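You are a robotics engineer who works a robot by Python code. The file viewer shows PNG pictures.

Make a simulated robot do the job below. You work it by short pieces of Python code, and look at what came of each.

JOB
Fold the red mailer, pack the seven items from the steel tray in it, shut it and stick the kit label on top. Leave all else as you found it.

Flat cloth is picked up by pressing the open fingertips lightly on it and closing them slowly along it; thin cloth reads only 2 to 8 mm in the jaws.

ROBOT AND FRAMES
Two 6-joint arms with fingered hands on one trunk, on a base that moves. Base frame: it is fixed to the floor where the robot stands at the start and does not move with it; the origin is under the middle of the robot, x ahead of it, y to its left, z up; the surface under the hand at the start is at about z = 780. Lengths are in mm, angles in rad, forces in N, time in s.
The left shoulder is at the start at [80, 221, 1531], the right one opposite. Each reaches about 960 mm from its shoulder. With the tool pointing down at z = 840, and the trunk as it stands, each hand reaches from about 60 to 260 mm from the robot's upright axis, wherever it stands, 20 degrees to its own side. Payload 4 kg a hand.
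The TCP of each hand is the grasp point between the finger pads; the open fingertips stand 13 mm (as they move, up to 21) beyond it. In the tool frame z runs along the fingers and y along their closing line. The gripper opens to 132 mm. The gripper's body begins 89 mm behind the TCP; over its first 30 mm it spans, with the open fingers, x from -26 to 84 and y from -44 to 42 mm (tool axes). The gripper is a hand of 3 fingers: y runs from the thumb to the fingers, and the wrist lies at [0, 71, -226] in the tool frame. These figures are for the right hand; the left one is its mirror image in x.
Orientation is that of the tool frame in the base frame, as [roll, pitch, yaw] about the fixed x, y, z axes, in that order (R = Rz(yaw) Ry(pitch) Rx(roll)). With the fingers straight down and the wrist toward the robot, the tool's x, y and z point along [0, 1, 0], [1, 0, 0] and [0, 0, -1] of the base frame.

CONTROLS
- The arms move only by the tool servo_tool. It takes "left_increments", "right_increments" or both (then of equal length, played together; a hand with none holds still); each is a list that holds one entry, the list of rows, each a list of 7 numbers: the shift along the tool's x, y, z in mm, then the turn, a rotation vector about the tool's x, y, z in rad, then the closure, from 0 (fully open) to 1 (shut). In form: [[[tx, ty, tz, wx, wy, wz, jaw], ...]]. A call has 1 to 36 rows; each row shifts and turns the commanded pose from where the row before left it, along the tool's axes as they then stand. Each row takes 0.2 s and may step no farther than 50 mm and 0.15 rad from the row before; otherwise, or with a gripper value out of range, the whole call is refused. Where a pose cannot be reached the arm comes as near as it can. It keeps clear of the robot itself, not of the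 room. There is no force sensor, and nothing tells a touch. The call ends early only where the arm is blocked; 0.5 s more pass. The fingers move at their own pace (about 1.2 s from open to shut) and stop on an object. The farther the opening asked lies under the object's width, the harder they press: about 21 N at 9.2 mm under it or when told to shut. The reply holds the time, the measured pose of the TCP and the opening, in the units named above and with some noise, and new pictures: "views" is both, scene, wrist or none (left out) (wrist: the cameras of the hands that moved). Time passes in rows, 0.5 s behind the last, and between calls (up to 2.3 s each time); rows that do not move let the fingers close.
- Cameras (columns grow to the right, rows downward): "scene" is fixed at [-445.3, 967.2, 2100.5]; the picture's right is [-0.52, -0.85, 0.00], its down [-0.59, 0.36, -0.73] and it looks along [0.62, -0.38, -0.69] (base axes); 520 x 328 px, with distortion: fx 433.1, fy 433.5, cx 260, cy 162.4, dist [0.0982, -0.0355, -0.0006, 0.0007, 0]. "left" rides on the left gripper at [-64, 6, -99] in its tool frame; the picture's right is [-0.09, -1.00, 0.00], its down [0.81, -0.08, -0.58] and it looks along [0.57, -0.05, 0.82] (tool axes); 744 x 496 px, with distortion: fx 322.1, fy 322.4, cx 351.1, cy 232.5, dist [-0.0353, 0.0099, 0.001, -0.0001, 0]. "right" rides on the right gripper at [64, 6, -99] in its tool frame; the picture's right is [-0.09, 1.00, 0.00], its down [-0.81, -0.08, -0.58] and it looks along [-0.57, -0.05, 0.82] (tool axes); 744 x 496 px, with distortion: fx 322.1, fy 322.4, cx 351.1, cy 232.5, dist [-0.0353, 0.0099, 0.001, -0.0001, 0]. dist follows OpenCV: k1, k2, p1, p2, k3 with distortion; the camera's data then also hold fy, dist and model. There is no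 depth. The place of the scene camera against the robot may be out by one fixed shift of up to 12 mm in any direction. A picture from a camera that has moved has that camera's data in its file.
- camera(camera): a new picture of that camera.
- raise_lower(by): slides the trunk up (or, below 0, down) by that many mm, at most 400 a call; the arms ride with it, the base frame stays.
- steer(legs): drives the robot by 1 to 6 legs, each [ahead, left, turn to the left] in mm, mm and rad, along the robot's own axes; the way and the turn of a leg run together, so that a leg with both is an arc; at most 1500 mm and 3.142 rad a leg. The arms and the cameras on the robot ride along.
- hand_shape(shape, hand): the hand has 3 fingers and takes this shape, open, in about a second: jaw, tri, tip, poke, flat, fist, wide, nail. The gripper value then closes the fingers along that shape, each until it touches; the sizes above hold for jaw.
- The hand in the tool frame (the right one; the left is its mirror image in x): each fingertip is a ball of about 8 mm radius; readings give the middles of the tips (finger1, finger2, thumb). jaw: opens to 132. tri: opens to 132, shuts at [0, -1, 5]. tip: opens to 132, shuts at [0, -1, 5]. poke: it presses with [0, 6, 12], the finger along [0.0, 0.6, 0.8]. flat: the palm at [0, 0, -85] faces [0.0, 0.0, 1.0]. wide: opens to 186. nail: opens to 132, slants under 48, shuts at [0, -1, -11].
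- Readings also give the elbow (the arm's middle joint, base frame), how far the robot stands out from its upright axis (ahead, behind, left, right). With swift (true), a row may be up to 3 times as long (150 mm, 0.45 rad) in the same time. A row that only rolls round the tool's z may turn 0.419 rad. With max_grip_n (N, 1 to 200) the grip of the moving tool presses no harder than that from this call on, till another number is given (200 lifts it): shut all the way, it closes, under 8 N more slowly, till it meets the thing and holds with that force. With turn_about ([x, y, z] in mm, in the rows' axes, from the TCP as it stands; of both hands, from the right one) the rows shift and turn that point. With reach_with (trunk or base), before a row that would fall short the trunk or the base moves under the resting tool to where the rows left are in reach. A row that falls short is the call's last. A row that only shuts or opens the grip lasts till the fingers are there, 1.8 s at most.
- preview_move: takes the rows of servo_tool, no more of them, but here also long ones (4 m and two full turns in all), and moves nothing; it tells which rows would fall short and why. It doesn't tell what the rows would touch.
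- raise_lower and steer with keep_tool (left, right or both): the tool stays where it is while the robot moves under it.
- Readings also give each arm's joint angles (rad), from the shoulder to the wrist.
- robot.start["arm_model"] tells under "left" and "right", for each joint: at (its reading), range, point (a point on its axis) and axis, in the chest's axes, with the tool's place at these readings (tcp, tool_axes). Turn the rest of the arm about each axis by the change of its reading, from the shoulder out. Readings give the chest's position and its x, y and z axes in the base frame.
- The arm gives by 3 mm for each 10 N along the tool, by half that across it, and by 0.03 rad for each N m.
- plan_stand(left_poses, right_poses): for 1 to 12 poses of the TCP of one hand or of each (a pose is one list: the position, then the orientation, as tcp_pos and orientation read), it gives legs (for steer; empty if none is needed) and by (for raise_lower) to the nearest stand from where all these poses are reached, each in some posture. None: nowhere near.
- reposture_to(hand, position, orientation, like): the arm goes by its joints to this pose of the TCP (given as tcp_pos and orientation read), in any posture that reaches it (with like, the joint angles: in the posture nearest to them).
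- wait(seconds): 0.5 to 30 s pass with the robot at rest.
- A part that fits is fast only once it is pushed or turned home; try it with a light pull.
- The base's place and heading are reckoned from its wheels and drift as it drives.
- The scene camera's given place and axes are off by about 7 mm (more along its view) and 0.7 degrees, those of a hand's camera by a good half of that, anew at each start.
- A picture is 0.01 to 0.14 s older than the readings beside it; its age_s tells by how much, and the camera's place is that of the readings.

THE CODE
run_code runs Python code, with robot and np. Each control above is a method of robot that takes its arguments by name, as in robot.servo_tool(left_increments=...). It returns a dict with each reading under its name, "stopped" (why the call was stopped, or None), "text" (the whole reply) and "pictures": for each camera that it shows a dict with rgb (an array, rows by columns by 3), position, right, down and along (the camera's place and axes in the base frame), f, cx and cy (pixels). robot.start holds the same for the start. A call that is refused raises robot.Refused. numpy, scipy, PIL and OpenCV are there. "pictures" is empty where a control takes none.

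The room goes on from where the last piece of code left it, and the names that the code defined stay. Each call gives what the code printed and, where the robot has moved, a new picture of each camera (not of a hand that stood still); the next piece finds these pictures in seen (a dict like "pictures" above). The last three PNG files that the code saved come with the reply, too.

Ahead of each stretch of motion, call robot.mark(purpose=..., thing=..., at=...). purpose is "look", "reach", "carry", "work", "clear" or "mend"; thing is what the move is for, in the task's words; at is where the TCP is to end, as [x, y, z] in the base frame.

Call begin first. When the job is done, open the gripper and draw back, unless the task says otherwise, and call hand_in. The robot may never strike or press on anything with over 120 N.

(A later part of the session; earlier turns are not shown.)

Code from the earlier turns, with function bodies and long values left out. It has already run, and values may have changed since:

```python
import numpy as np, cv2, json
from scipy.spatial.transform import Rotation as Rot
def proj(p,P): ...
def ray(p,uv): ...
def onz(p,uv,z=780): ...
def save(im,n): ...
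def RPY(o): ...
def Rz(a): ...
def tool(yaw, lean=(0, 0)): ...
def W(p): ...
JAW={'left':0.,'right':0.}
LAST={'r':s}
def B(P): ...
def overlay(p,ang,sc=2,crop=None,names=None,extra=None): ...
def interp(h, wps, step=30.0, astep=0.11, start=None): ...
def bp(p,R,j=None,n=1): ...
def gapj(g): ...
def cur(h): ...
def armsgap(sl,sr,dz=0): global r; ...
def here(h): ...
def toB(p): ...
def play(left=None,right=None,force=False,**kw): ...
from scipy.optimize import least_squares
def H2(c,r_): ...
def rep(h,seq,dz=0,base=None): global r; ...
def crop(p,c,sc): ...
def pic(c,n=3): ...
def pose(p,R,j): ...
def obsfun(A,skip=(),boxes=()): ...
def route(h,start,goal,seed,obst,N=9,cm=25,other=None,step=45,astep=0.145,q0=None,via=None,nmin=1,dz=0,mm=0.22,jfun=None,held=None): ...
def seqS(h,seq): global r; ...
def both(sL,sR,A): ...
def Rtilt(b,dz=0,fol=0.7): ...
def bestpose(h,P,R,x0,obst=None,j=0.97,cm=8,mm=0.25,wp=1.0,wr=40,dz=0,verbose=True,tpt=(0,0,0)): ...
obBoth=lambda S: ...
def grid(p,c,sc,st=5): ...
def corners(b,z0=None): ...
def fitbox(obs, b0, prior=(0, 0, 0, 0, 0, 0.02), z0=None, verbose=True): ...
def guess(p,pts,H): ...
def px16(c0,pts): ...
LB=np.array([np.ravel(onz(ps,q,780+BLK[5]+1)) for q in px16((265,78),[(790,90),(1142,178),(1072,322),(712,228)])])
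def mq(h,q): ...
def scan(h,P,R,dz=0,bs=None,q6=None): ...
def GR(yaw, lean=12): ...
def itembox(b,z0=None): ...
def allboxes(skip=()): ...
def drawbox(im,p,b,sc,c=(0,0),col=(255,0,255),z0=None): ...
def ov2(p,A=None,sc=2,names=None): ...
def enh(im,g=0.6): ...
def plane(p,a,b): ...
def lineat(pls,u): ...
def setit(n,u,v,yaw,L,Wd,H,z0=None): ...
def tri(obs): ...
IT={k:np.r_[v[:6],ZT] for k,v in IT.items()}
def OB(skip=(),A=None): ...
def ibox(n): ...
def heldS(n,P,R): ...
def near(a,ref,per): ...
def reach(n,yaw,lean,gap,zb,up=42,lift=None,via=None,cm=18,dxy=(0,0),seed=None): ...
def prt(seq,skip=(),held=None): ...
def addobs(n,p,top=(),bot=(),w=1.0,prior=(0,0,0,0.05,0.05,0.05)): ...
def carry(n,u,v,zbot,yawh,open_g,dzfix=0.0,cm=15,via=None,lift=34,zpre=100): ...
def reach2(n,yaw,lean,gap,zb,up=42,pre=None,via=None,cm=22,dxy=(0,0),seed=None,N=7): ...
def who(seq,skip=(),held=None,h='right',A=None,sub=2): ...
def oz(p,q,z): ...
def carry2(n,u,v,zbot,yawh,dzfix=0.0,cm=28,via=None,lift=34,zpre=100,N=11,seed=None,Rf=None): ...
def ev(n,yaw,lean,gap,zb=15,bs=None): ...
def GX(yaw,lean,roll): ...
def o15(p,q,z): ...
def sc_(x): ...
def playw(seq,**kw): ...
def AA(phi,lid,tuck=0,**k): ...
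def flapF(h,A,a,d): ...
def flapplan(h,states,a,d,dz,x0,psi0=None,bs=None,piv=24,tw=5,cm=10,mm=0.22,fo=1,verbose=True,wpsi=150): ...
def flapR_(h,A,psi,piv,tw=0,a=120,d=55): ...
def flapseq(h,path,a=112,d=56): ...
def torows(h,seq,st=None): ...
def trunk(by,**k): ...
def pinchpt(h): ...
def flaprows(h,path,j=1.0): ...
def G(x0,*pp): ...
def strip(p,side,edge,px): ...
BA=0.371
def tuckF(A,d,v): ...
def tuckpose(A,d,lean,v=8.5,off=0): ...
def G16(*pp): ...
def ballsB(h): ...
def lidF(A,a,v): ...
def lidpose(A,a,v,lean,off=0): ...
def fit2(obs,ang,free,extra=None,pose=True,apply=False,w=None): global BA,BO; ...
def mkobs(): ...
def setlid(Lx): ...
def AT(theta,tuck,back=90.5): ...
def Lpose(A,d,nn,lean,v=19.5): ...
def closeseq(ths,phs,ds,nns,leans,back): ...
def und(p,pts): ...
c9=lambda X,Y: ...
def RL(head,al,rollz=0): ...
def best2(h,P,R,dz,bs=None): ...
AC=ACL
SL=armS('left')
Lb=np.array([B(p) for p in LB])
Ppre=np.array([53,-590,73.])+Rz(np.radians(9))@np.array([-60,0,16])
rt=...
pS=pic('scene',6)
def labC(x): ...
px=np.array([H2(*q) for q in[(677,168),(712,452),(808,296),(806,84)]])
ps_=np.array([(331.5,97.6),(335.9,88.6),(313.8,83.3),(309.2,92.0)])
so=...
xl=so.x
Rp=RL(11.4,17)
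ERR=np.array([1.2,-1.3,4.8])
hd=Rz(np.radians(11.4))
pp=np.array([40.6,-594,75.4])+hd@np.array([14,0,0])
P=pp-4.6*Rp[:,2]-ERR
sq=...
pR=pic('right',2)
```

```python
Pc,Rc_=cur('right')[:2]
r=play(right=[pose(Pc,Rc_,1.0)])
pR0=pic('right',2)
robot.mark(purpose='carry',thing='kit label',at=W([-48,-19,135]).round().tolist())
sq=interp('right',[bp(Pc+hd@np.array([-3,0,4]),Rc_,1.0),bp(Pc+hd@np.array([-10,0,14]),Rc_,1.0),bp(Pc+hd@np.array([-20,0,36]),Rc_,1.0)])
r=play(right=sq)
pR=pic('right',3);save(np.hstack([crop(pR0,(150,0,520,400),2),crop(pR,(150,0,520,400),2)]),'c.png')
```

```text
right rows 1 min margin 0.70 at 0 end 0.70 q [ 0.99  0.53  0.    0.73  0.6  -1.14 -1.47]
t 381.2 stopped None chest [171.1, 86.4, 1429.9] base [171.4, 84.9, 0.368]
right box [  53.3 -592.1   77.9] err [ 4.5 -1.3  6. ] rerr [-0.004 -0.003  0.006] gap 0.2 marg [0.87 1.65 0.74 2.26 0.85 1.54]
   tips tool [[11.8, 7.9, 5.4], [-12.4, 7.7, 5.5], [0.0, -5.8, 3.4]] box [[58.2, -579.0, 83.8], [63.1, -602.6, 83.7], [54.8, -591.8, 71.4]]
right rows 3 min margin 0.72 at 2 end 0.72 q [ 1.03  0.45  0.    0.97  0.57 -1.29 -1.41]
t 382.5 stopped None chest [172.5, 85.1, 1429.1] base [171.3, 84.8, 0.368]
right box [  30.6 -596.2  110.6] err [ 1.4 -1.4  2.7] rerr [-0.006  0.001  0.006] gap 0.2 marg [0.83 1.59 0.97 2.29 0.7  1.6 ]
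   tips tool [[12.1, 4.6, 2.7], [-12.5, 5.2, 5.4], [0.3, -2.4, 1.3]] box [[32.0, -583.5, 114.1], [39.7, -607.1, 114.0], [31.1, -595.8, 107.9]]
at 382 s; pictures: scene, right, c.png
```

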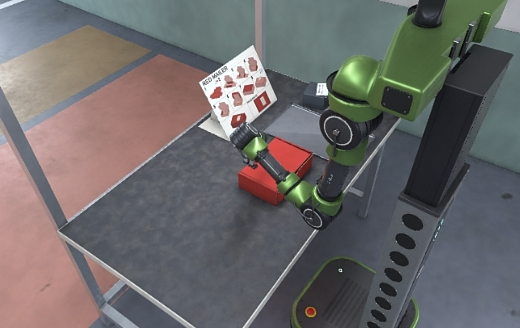

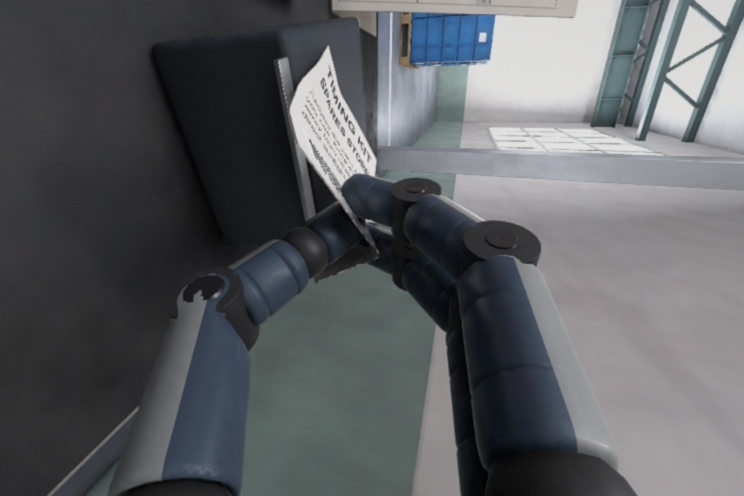

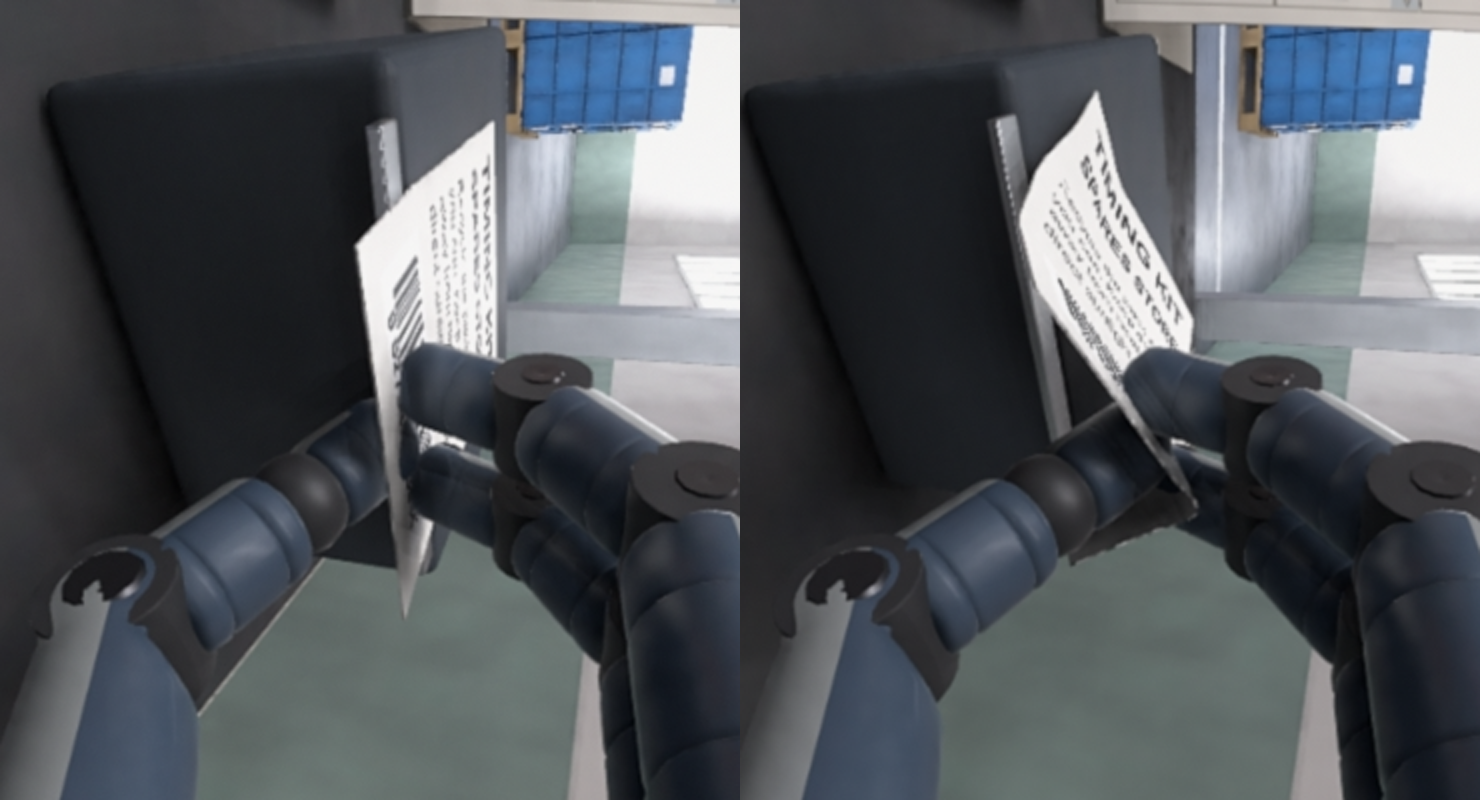

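```python
pS=pic('scene',6);save(grid(pS,(295,70,350,120),18,5),'a.png');save(grid(pR,(260,30,420,300),4.5,20),'c.png')
for q in[(329,46),(376,160),(290,108),(316,282),(378,255)]: print(q,[B(onz(pR,np.array([q],float),780+z)[0]).round() for z in(76,85,95)])
print('bar',[B(onz(pR,np.array([(281,60)],float),855)[0]).round()],'block base',B(onz(pR,np.array([(153,46)],float),780)[0]).round())
```

```text
(329, 46) [array([ 106., -531.,   76.]), array([  83., -533.,   85.]), array([  58., -536.,   95.])]
(376, 160) [array([ 207., -611.,   76.]), array([ 172., -603.,   85.]), array([ 133., -595.,   95.])]
(290, 108) [array([  58., -559.,   76.]), array([  41., -558.,   85.]), array([  23., -557.,   95.])]
(316, 282) [array([  70., -654.,   76.]), array([  52., -641.,   85.]), array([  32., -627.,   95.])]
(378, 255) [array([ 219., -712.,   76.]), array([ 182., -692.,   85.]), array([ 141., -670.,   95.])]
bar [array([  56., -540.,   75.])] block base [  65. -529.    0.]
at 382 s; pictures: a.png, c.png
```

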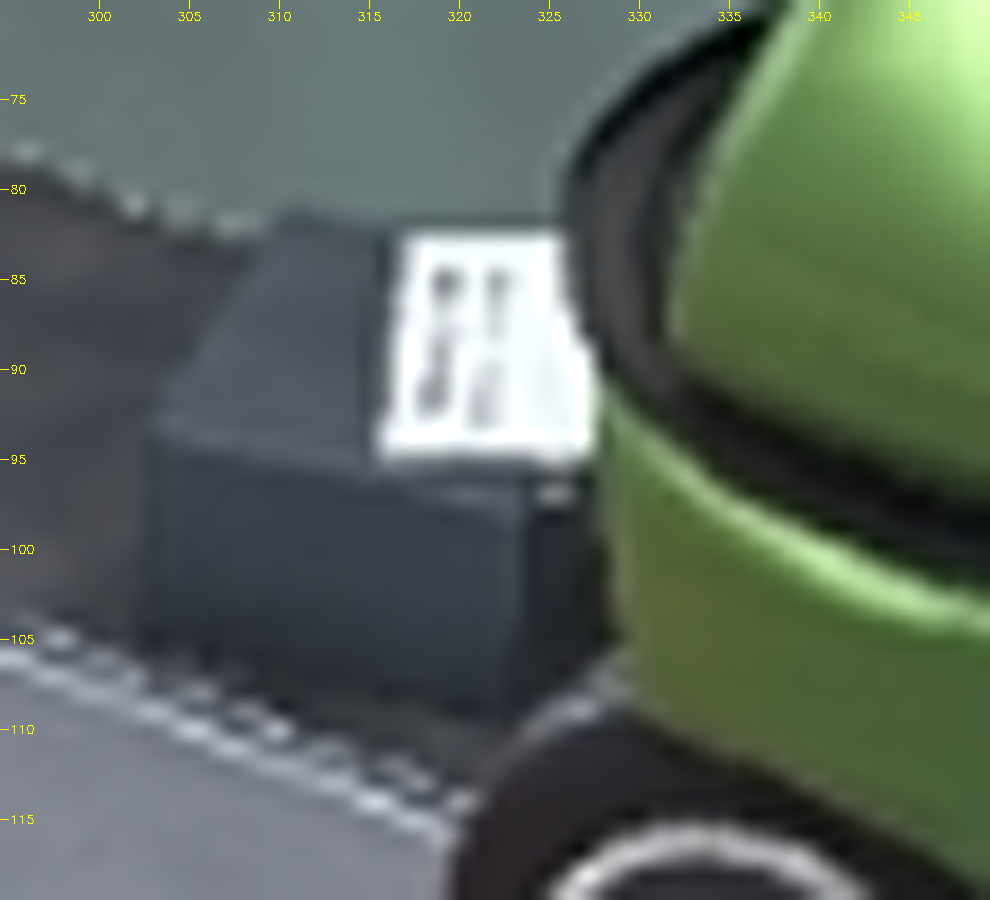

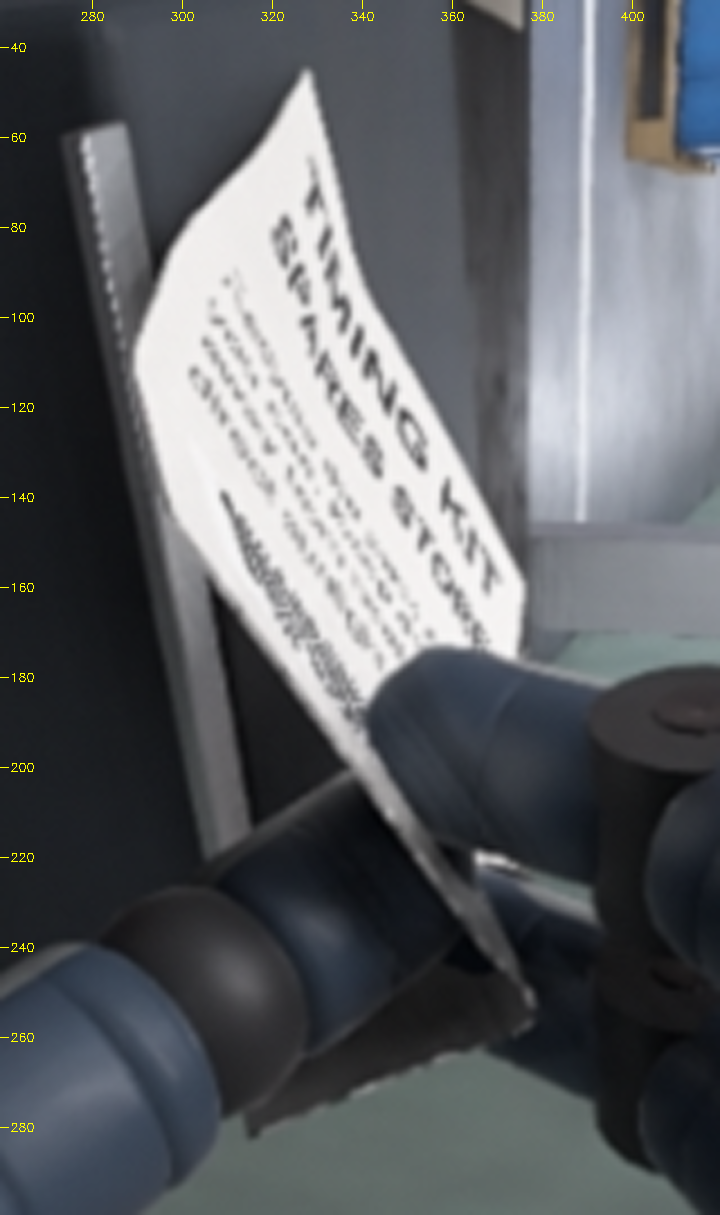

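```python
IT.pop('label')
Pc,Rc_=cur('right')[:2]
heldL=np.array([[x,-6-abs(x)*0.65-0.1*z,z,6] for x in(-30,0,30) for z in(-8,30,65,100)],float)
Rh=RL(0,17);Ph=np.array([-47,-19.5,172.])
st=interp('right',[bp(Pc+[-8,6,34],Rc_,0.99)],step=40)
rt=route('right',st[-1],pose(Ph,Rh,0.99),[-0.75,-0.4,0,2.1,-0.4,-1.3,0.8],OB(),N=9,cm=30,via=[(-10,-400,170),(-40,-200,175)],other=lambda x:SL,mm=0.2,held=heldL)
who(st+rt,held=heldL);print(armsgap(here('left'),st+rt).round())
```

```text
right 14 rows; margin 0.34 (row 10, joint 2) body 0.18 (row 6) low 104
(21,-589,142|0 blk-held) (28,-547,156|7 blk-held) (31,-503,165|20 blk-held) (32,-458,168|29 blk-held) (30,-413,171|58 blk-held) (27,-368,173|95 blk-held) (22,-324,176|130 rim-held) (16,-279,178|103 rim-held) (9,-235,181|75 outR-held) (0,-191,184|37 outR-held) (-9,-147,186|26 outR-held) (-20,-104,186|29 outR-held) (-32,-61,181|27 lid-held) (-47,-19,172|19 lid-held)
[456. 408. 366. 332. 306. 291. 287. 280. 239. 202. 170. 146. 132. 104.]
at 382 s; pictures: none, as the robot has not moved
```

```python
r=play(right=[(p[0],p[1],1.0) for p in st+rt])
pL=pic('left',3);pR=pic('right',3);pS=pic('scene',5)
save(overlay(pL,AC,2,names=['lid']),'b.png');save(overlay(pR,AC,2,names=['lid']),'c.png');save(crop(pS,(235,110,335,205),10),'a.png')
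```

```text
right rows 14 min margin 0.34 at 10 end 0.42 q [-0.77 -0.42  0.    2.14 -0.38 -1.29  0.74]
t 386.6 stopped None chest [171.3, 87.7, 1428.2] base [171.4, 84.9, 0.368]
right box [-50.3 -21.9 173.9] err [-3.3 -2.4  1.9] rerr [-0.003 -0.001  0.006] gap 0.2 marg [1.09 0.71 0.4  2.48 0.72 2.26]
   tips tool [[11.1, 3.4, 2.7], [-11.7, 1.7, 4.2], [0.3, -2.4, 1.3]] box [[-46.8, -10.8, 176.3], [-45.7, -33.6, 174.3], [-49.8, -21.6, 171.2]]
at 387 s; pictures: scene, right, b.png, c.png, a.png
```

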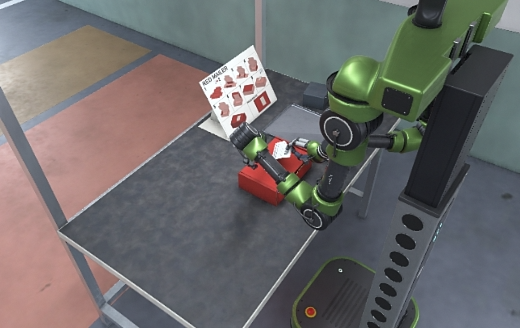

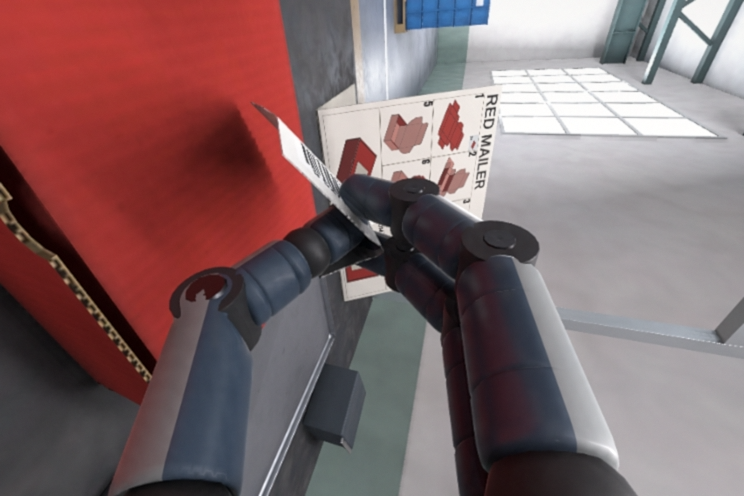

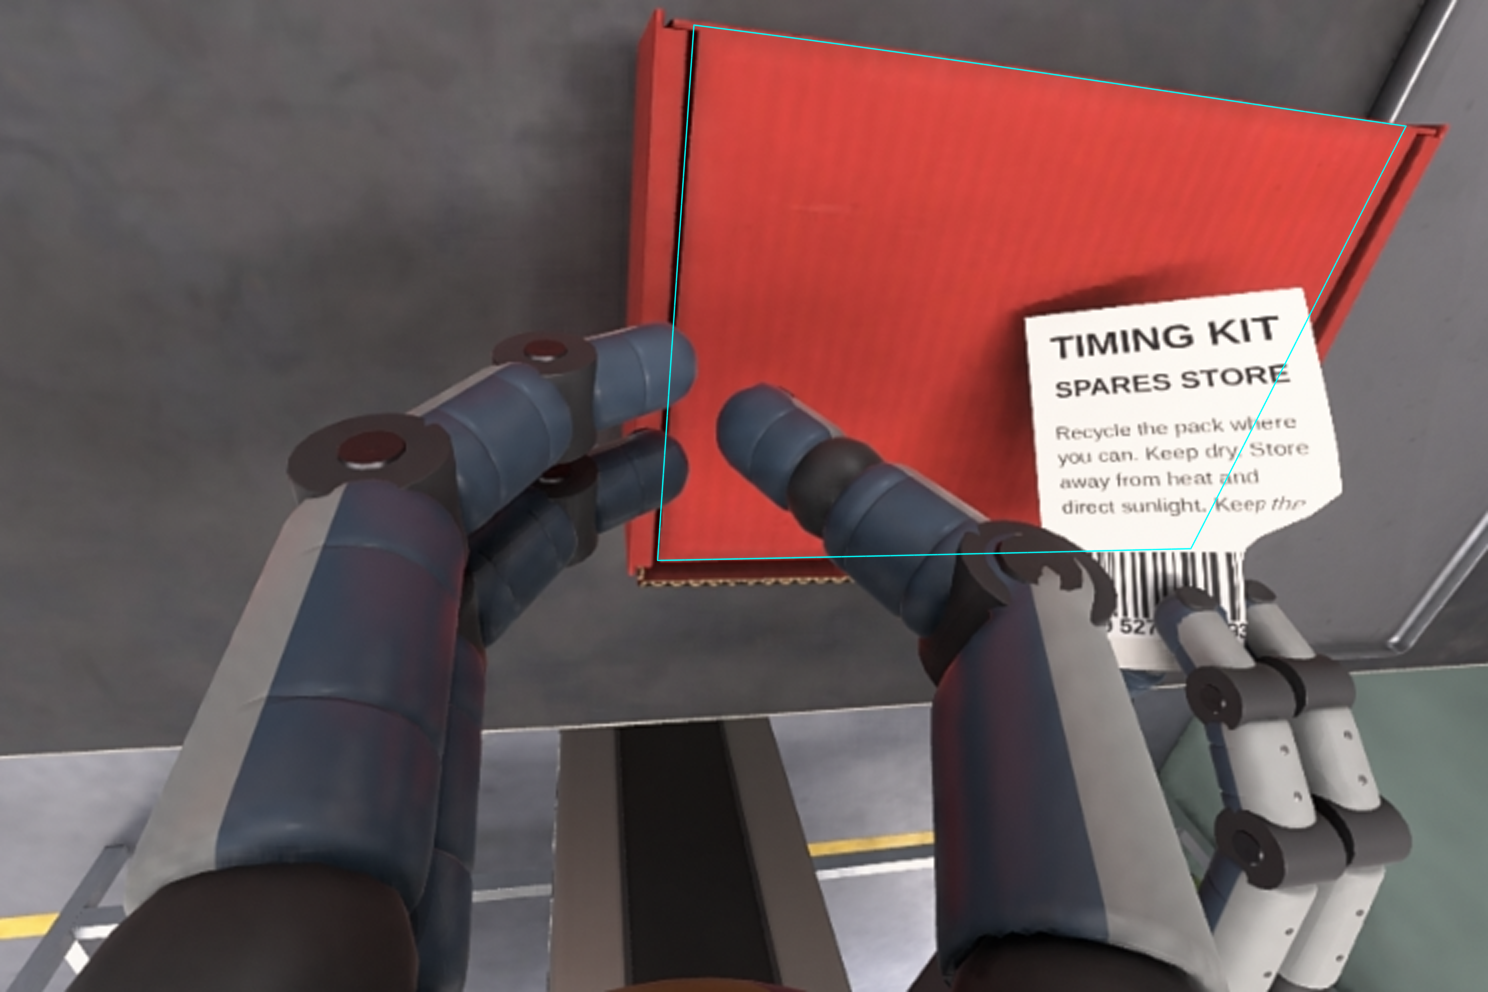

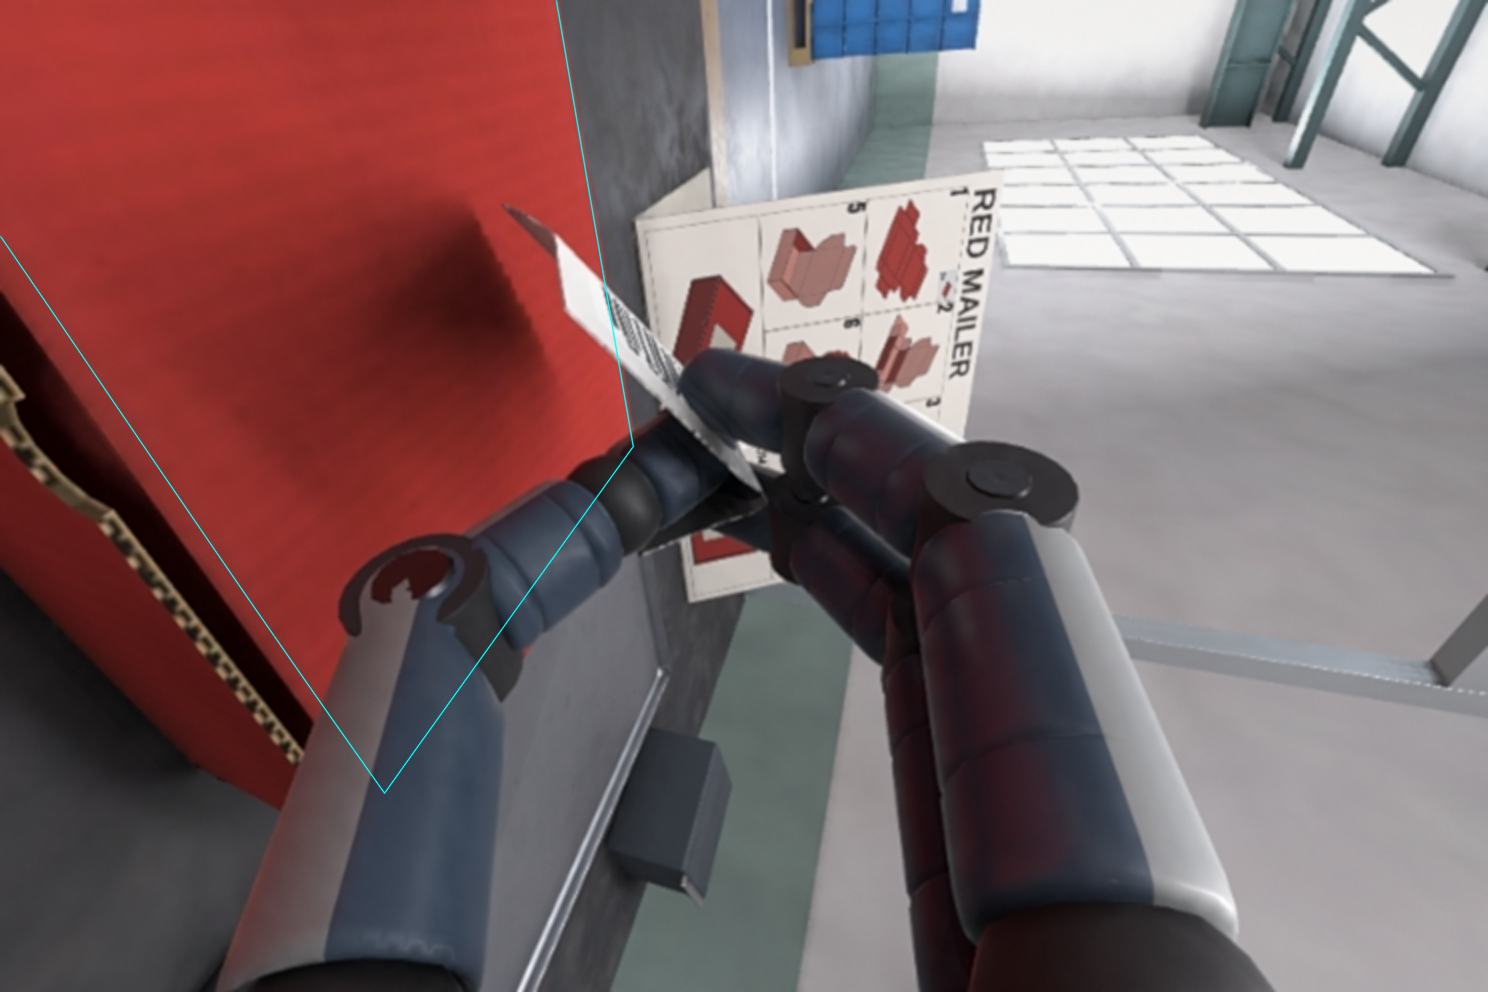

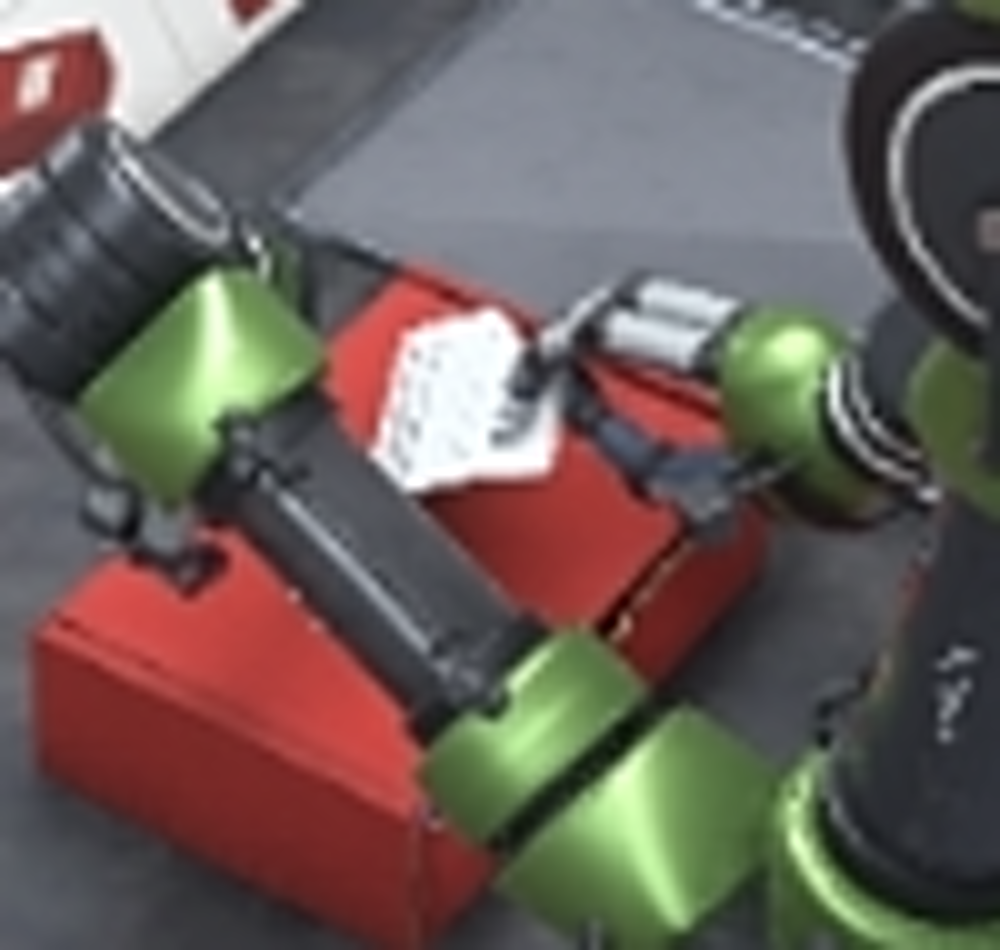

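```python
S10=lambda X,Y:(235+(X+0.5)/10-0.5,110+(Y+0.5)/10-0.5)
def lineres(p,P1,P2,px):
    c=np.array(p['position']);nr=np.cross(P1-c,P2-c);nr/=np.linalg.norm(nr);d=np.ravel(ray(p,np.array(px,float)));return d@nr/np.linalg.norm(d)*p['f']
def farfit(pts,lines,x0,Wd=76.4):
    # label's far part as a plane: origin mid far edge, x toward the far end, y left
    def P(x,a,b): return W(x[:3]+Rot.from_rotvec(x[3:6]).as_matrix()@np.array([a,b,0]))
    def res(x):
        o=[(proj(p,P(x,0,s*Wd/2)[None])[0]-np.array(px))*w for p,s,px,w in pts]+[[lineres(p,P(x,0,s*Wd/2),P(x,-50,s*Wd/2),px)*w] for p,s,px,w in lines]
        return np.concatenate(o)
    so=least_squares(res,x0);x=so.x;Rm=Rot.from_rotvec(x[3:6]).as_matrix()
    print('mid',x[:3].round(1),'x',Rm[:,0].round(3),'y',Rm[:,1].round(3),'n',Rm[:,2].round(3),'res',so.fun.round(1));print('corners',[B(P(x,0,s*Wd/2)).round(1) for s in(1,-1)])
    return x[:3],Rm
pts=[(pL,1,H2(1025,319),1),(pL,-1,H2(1302,288),1),(pR,1,H2(502,206),1),(pS,1,S10(412,491),0.7),(pS,-1,S10(410,322),0.7)]
lines=[(pL,1,H2(1034,430),1),(pL,1,H2(1042,520),1),(pL,-1,H2(1324,390),1),(pL,-1,H2(1342,488),1),(pR,1,H2(553,255),0.7),(pS,-1,S10(488,310),0.5)]
c0,Rm=farfit(pts,lines,[35,-10,130,-0.5,0.4,0])
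save(crop(pL,(480,120,720,380),5),'b.png')
```

```text
mid [ 29.5 -27.  110.2] x [ 0.767 -0.086 -0.636] y [-0.293  0.834 -0.466] n [0.571 0.544 0.615] res [ 1.8  0.1  0.9  0.3 -2.4 -1.7 -3.1  0.5 -0.2  0.5  1.1  0.4 -0.4 -0.5  0.1 -0. ]
corners [array([18.3,  4.9, 92.4]), array([ 40.8, -58.9, 128.1])]
at 387 s; pictures: b.png
```

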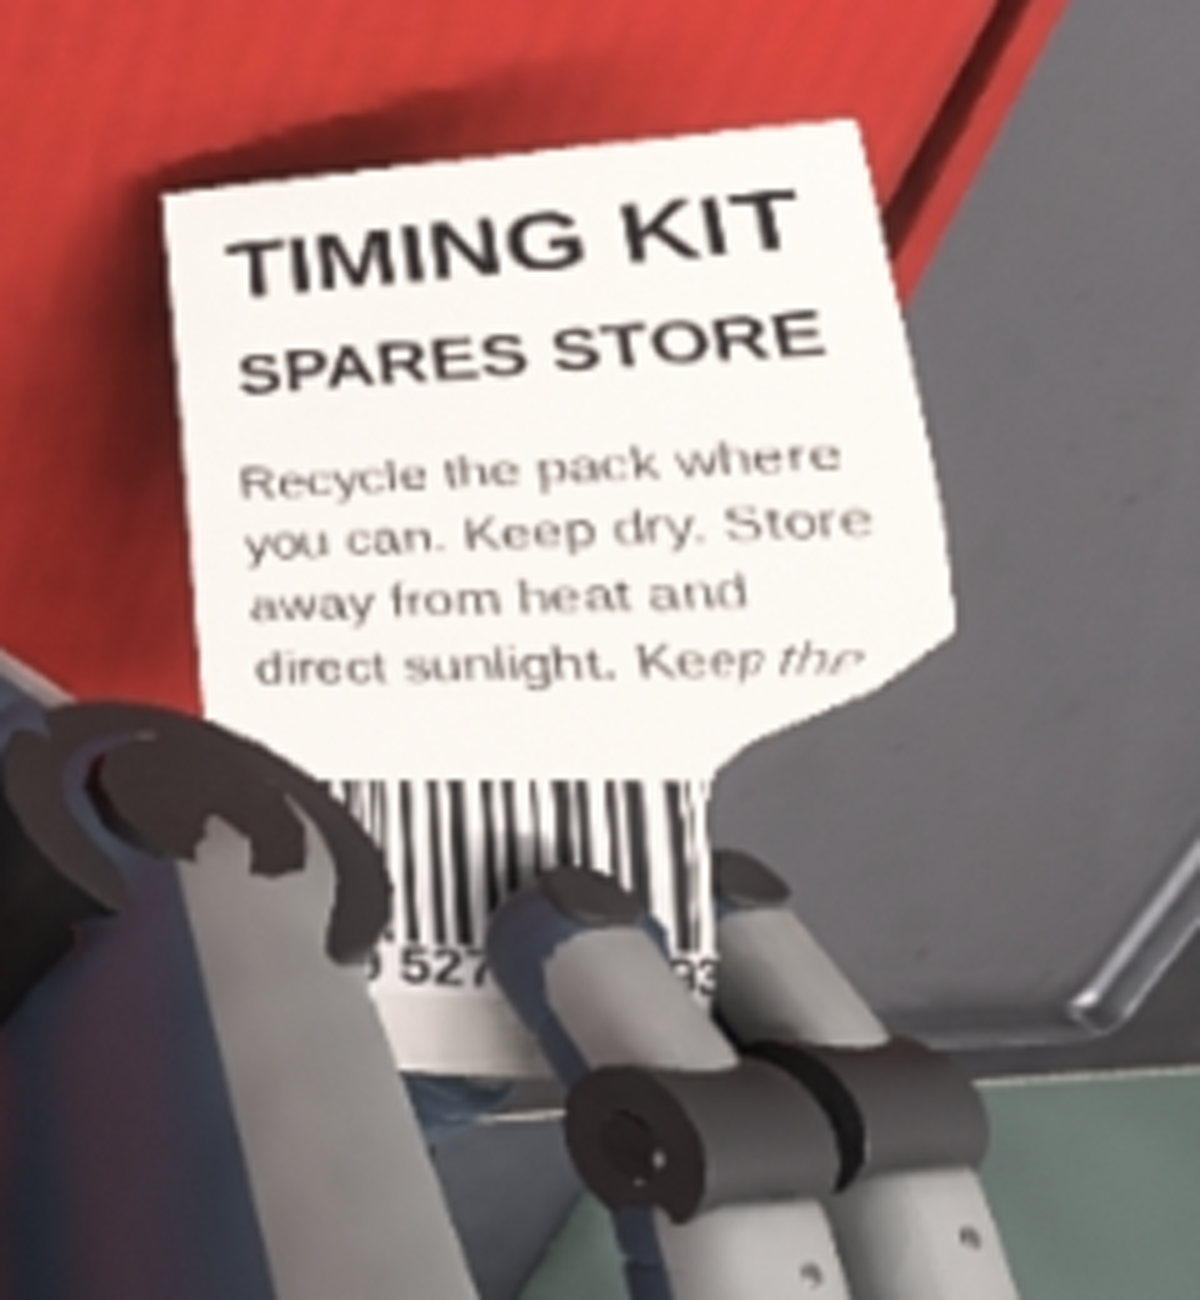

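```python
def meas(h): r=LAST['r'];return B(r[h+'_tcp_pos']),Rz(-BA)@RPY(r[h+'_orientation'])
def retarget(c0,Rm,pitch,mid):
    Rd=Rot.from_rotvec([0,np.radians(pitch),0]).as_matrix();Q=Rd@Rm.T;Pm,Rmh=meas('right');Pc,Rc_=cur('right')[:2]
    return np.array(mid,float)+Q@(Pm-c0)+(Pc-Pm),Q@Rc_,Q
P,R,Q=retarget(c0,Rm,36,[55,-19.5,102]);print(P.round(),R.round(2),np.degrees(Rot.from_matrix(Q).as_rotvec()).round())
sr=interp('right',[bp(P,R,1.0)],astep=0.11)
Pm,_=meas('right');Pc,Rc_=cur('right')[:2]
for p in sr:
    Pb,Rb,_=toB(p);Qi=Rb@Rc_.T;print([(Pb+Pm-Pc+Qi@(c0+Rm@np.array([0,s*38,0])-Pm)).round() for s in(1,-1)])
rep('right',sr)
PL1=np.array([68,22,150.]);RL1=tool(90,(0,-6))
sl=interp('left',[bp(PL1,RL1,gapj(26),len(sr))],step=30);rep('left',sl);print(armsgap(sl,sr).round())
for P_,R_ in(([56,-19.5,98],tool(90,(0,0))),([56,-19.5,98],tool(90,(-8,0))),([-45,-19.5,98],tool(90,(0,0)))): print(scan('left',P_,R_)[0])
```

```text
[-27. -19. 157.] [[ 0.25  0.13  0.96]
 [ 0.83 -0.53 -0.14]
 [ 0.49  0.84 -0.24]] [ 29.  -5. -17.]
[array([24.,  8., 93.]), array([ 43., -59., 124.])]
[array([30., 11., 95.]), array([ 45., -59., 119.])]
[array([36., 14., 96.]), array([ 48., -59., 115.])]
[array([43., 16., 98.]), array([ 50., -59., 111.])]
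[array([ 49.,  17., 100.]), array([ 53., -58., 106.])]
[array([ 55.,  18., 102.]), array([ 55., -58., 102.])]
right 6 rows; margin 0.43 (row 0, joint 2) body 0.67 (row 0) low 122
left 6 rows; margin 0.33 (row 0, joint 4) body 1.17 (row 0) low 129
[92. 81. 71. 65. 63. 66.]
0.599615121436988
0.5263718548513479
0.5957867780712571
at 387 s; pictures: none, as the robot has not moved
```

```python
robot.mark(purpose='carry',thing='kit label',at=W(P).round().tolist())
r=play(left=sl,right=sr)
pL=pic('left',3);pR=pic('right',3);pS=pic('scene',5)
def tgt(p,sc,im=None):
    im=overlay(p,AC,sc,names=['lid']) if im is None else im
    C=np.array([W([u,v,83]) for u,v in[(56,18.7),(56,-57.7),(-58,-57.7),(-58,18.7)]]);uv=(proj(p,C)+0.5)*sc-0.5
    if np.abs(uv).max()<5000: cv2.polylines(im,[uv.astype(np.int32)],True,(255,255,0),1,cv2.LINE_AA)
    return im
save(tgt(pL,2),'b.png');save(tgt(pR,2),'c.png');save(crop(pS,(235,110,335,205),10),'a.png')
```

```text
left rows 6 min margin 0.33 at 0 end 0.46 q [-0.29  0.3   0.    1.57  0.75 -1.55  2.02]
right rows 6 min margin 0.43 at 0 end 0.52 q [-0.72 -0.42  0.    2.04 -0.28 -0.91  1.21]
t 388.8 stopped None chest [172.1, 86.1, 1429.1] base [171.4, 84.8, 0.368]
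left box [ 69.2  21.4 147.3] err [ 1.2 -0.6 -2.7] rerr [-0.003  0.001  0.002] gap 26.7 marg [1.58 1.44 0.98 2.11 0.46 0.98]
   tips tool [[-11.3, 20.8, 4.9], [11.6, 21.0, 4.2], [0.2, -22.0, 3.5]] box [[80.5, 41.5, 140.2], [57.6, 41.8, 140.9], [69.1, -0.9, 146.2]]
right box [-26.  -18.9 157.9] err [0.5 0.2 0.7] rerr [-0.003  0.002  0.006] gap 0.2 marg [1.14 0.73 0.51 2.58 1.09 1.79]
   tips tool [[11.1, 3.4, 2.7], [-11.7, 1.7, 4.2], [0.3, -2.4, 1.3]] box [[-20.2, -11.7, 165.5], [-24.6, -30.1, 152.6], [-25.0, -17.5, 155.7]]
at 389 s; pictures: scene, right, left, b.png, c.png, a.png
```

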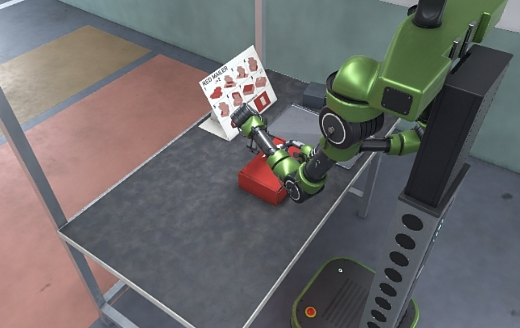

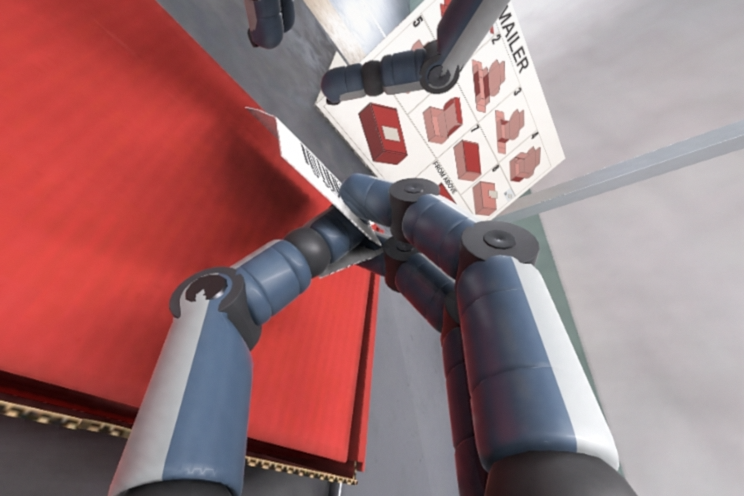

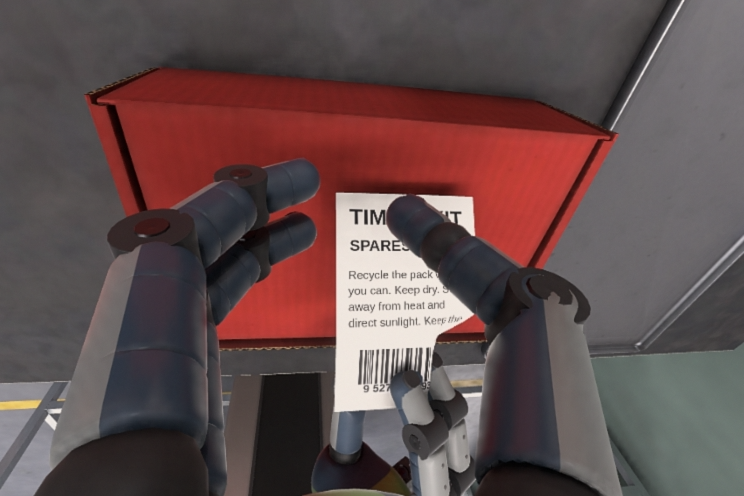

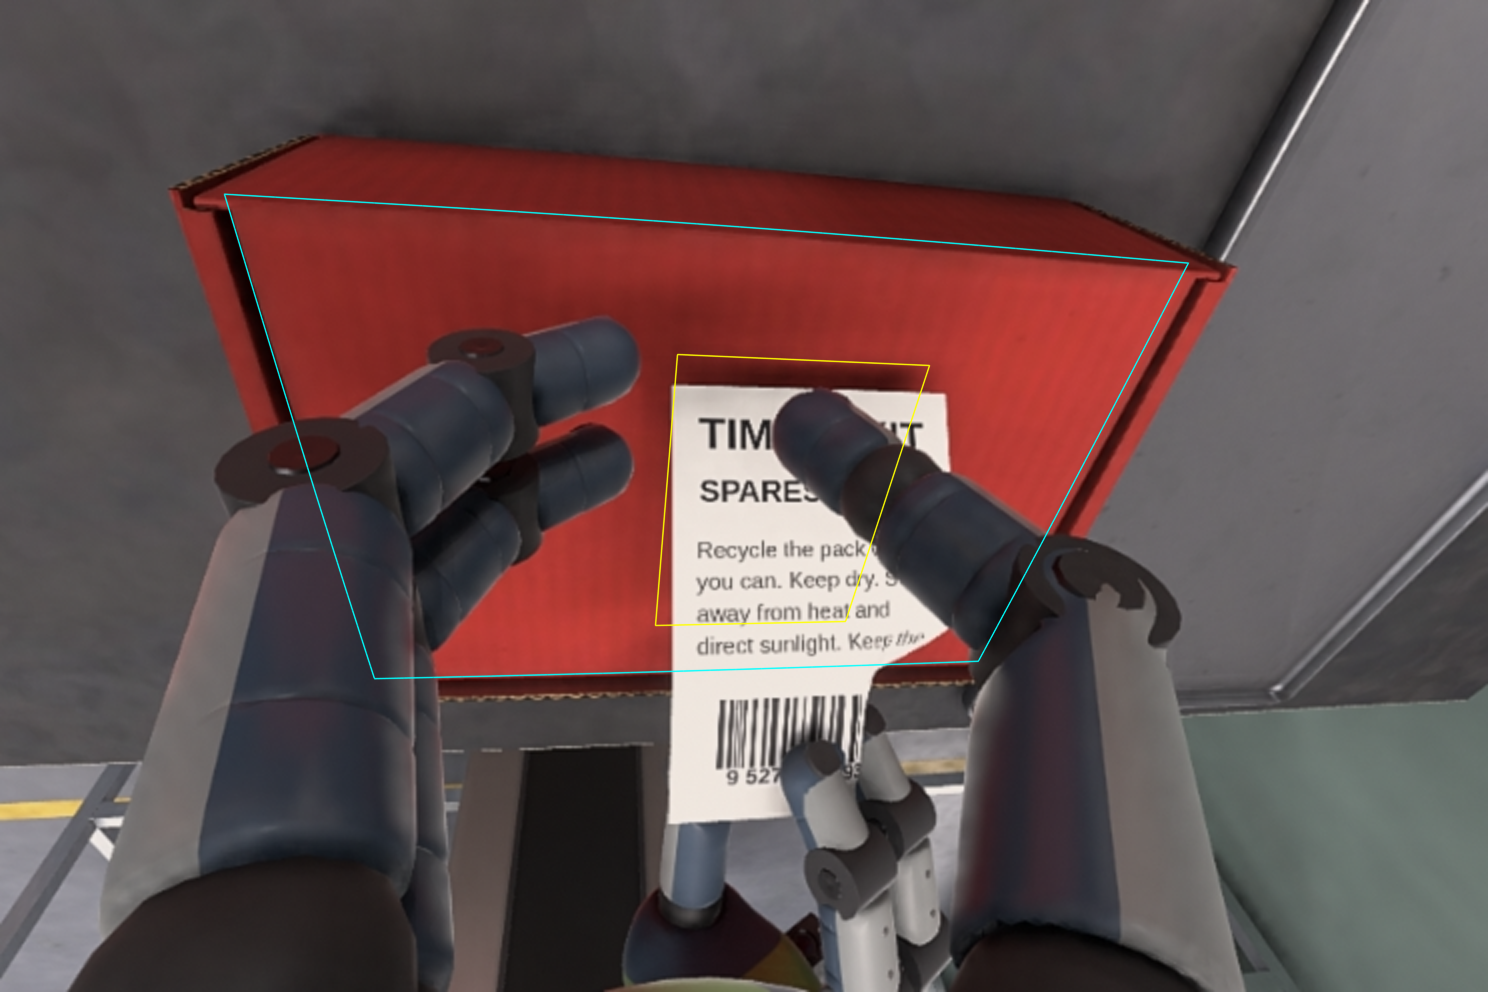

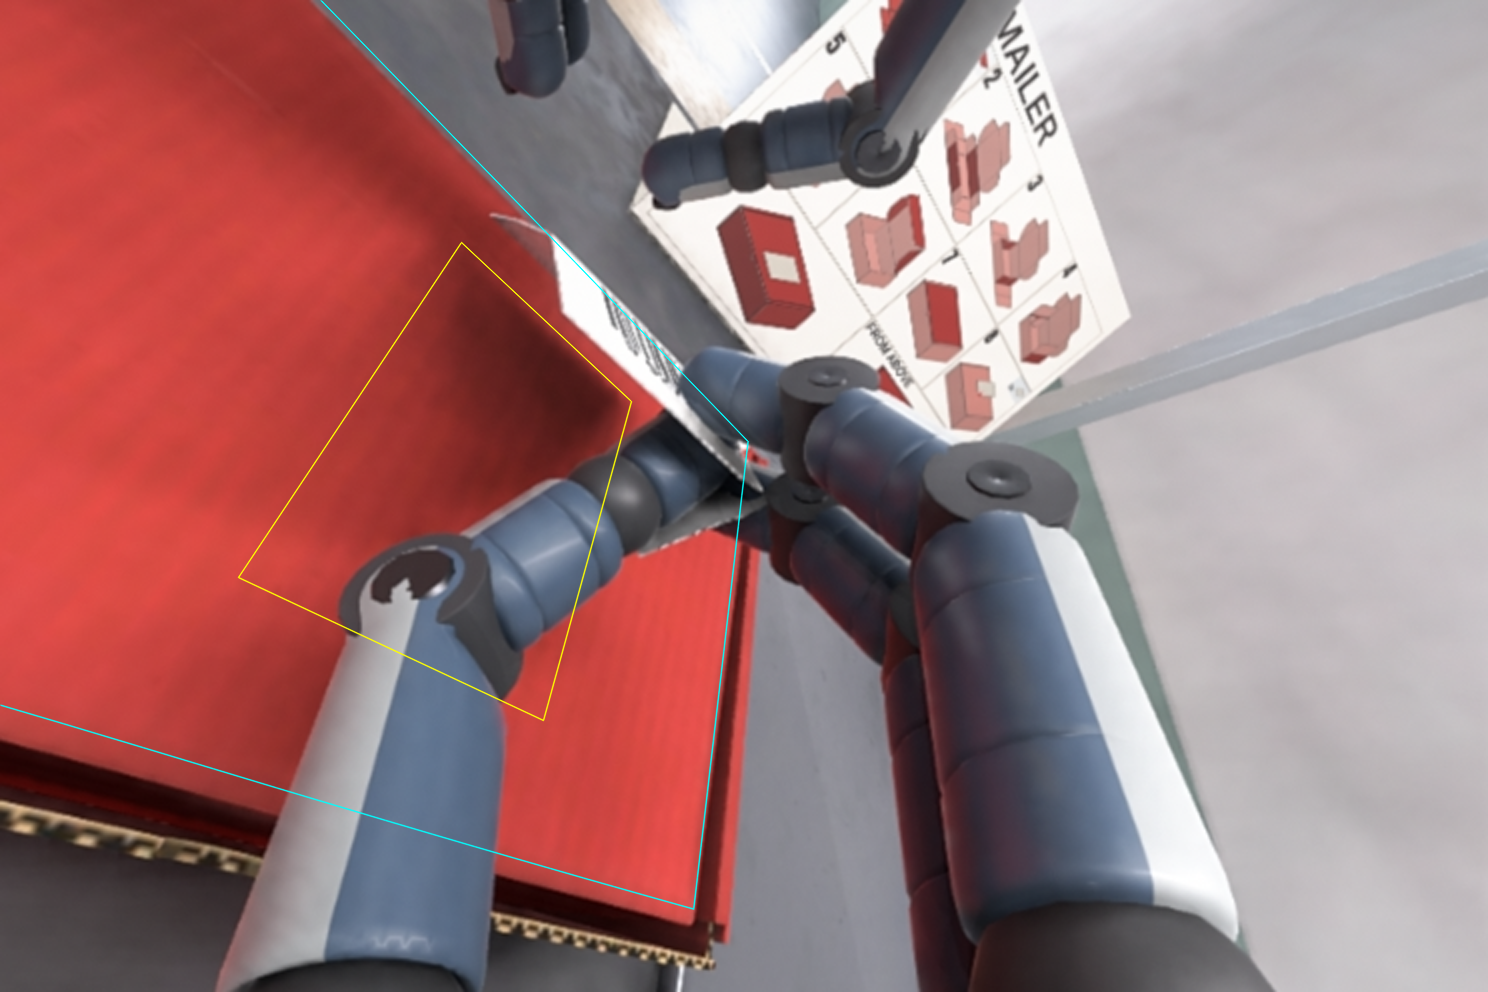

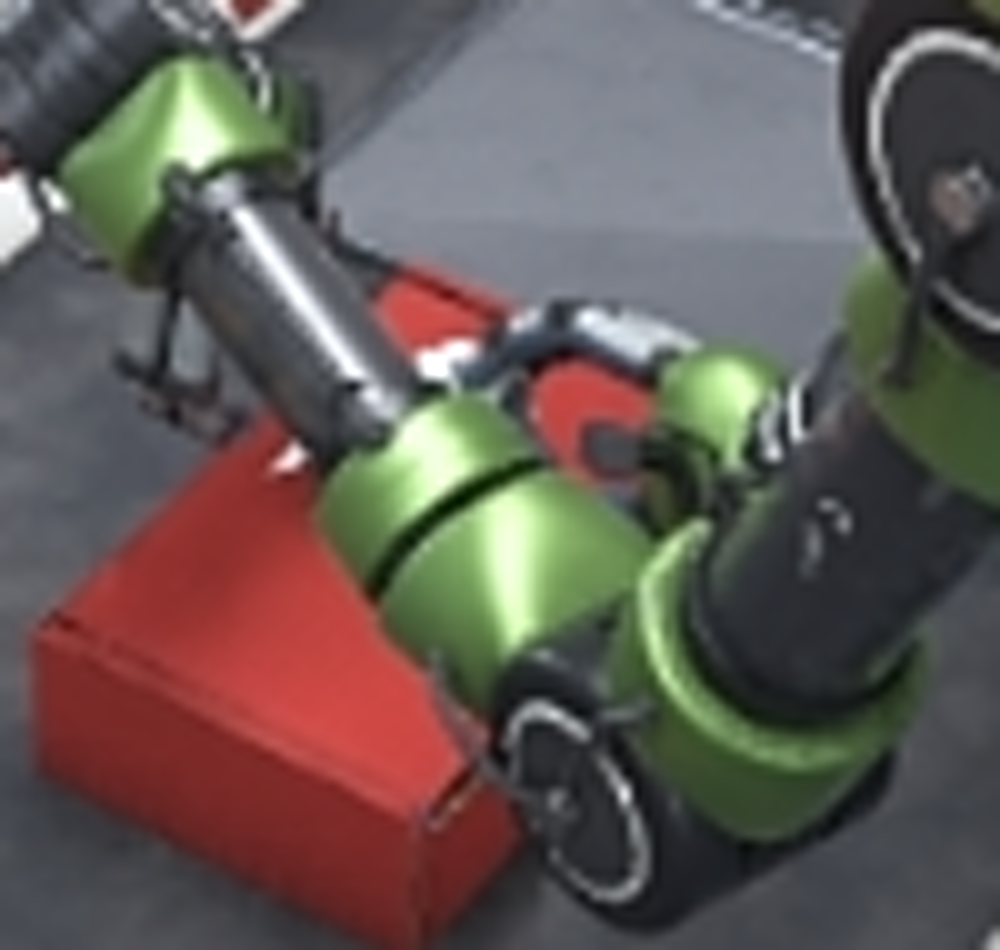

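```python
pL=pic('left',3);pR=pic('right',3);pS=pic('scene',3)
save(tgt(pL,2),'L.png');save(tgt(pR,2),'R.png')
c=proj(pS,W([0,-19,90])[None])[0].astype(int);print(c)
save(crop(pS,(c[0]-70,c[1]-50,c[0]+70,c[1]+50),8),'S.png')
print(cur('right'),meas('right'),ballsB('right'),cur('left'),ballsB('left'),JAW)
print(LAST['r']['text'])
```

```text
[278 158]
(array([-26.512, -19.103, 157.152]), array([[ 0.25 ,  0.133,  0.959],
       [ 0.834, -0.532, -0.144],
       [ 0.491,  0.836, -0.244]])) (array([-25.974, -18.864, 157.9  ]), array([[ 0.247,  0.139,  0.959],
       [ 0.837, -0.529, -0.139],
       [ 0.488,  0.837, -0.247]])) [[-20.169 -11.747 165.497]
 [-24.6   -30.14  152.573]
 [-24.987 -17.523 155.716]] (array([ 68.,  22., 150.]), array([[-1.   ,  0.   , -0.   ],
       [ 0.   ,  0.995, -0.105],
       [-0.   , -0.105, -0.995]])) [[ 80.484  41.54  140.172]
 [ 57.584  41.76  140.892]
 [ 69.096  -0.889 146.183]] {'left': 0.803030303030303, 'right': 1.0}
time_s: 388.8
left_tcp_pos: [684.4, 273.9, 927.3]
left_orientation: [-3.034, -0.002, -2.72]
left_finger_gap: 26.7
left_shape: jaw
left_fingertips: [[-11.3, 20.8, 4.9], [11.6, 21.0, 4.2], [0.2, -22.0, 3.5]]
left_joint angles: [-0.286, 0.29, 0.0, 1.583, 0.749, -1.548, 2.019]
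left_elbow: [307.1, 333.5, 1082.5]
right_tcp_pos: [613.8, 198.4, 937.9]
right_orientation: [1.858, -0.51, 1.703]
right_finger_gap: 0.2
right_shape: wide
right_fingertips: [[11.1, 3.4, 2.7], [-11.7, 1.7, 4.2], [0.3, -2.4, 1.3]]
right_joint angles: [-0.728, -0.426, 0.0, 2.053, -0.284, -0.916, 1.211]
right_elbow: [269.4, -200.0, 1073.3]
left joints allow a turn about the tool's z of: [0.698, -0.873]
right joints allow a turn about the tool's z of: [0.873, -5.061]
trunk travel left (down, up): [-682.0, 158.0]
robot x, y, heading: [171.4, 84.8, 0.368]
stands out: [637.0, 290.0, 309.0, 376.0]
chest position: [172.1, 86.1, 1429.1]
chest axes: [[0.9329, 0.3601, -0.0017], [-0.3601, 0.9329, 0.0004], [0.0017, 0.0003, 1.0]]
at 389 s; pictures: L.png, R.png, S.png
```

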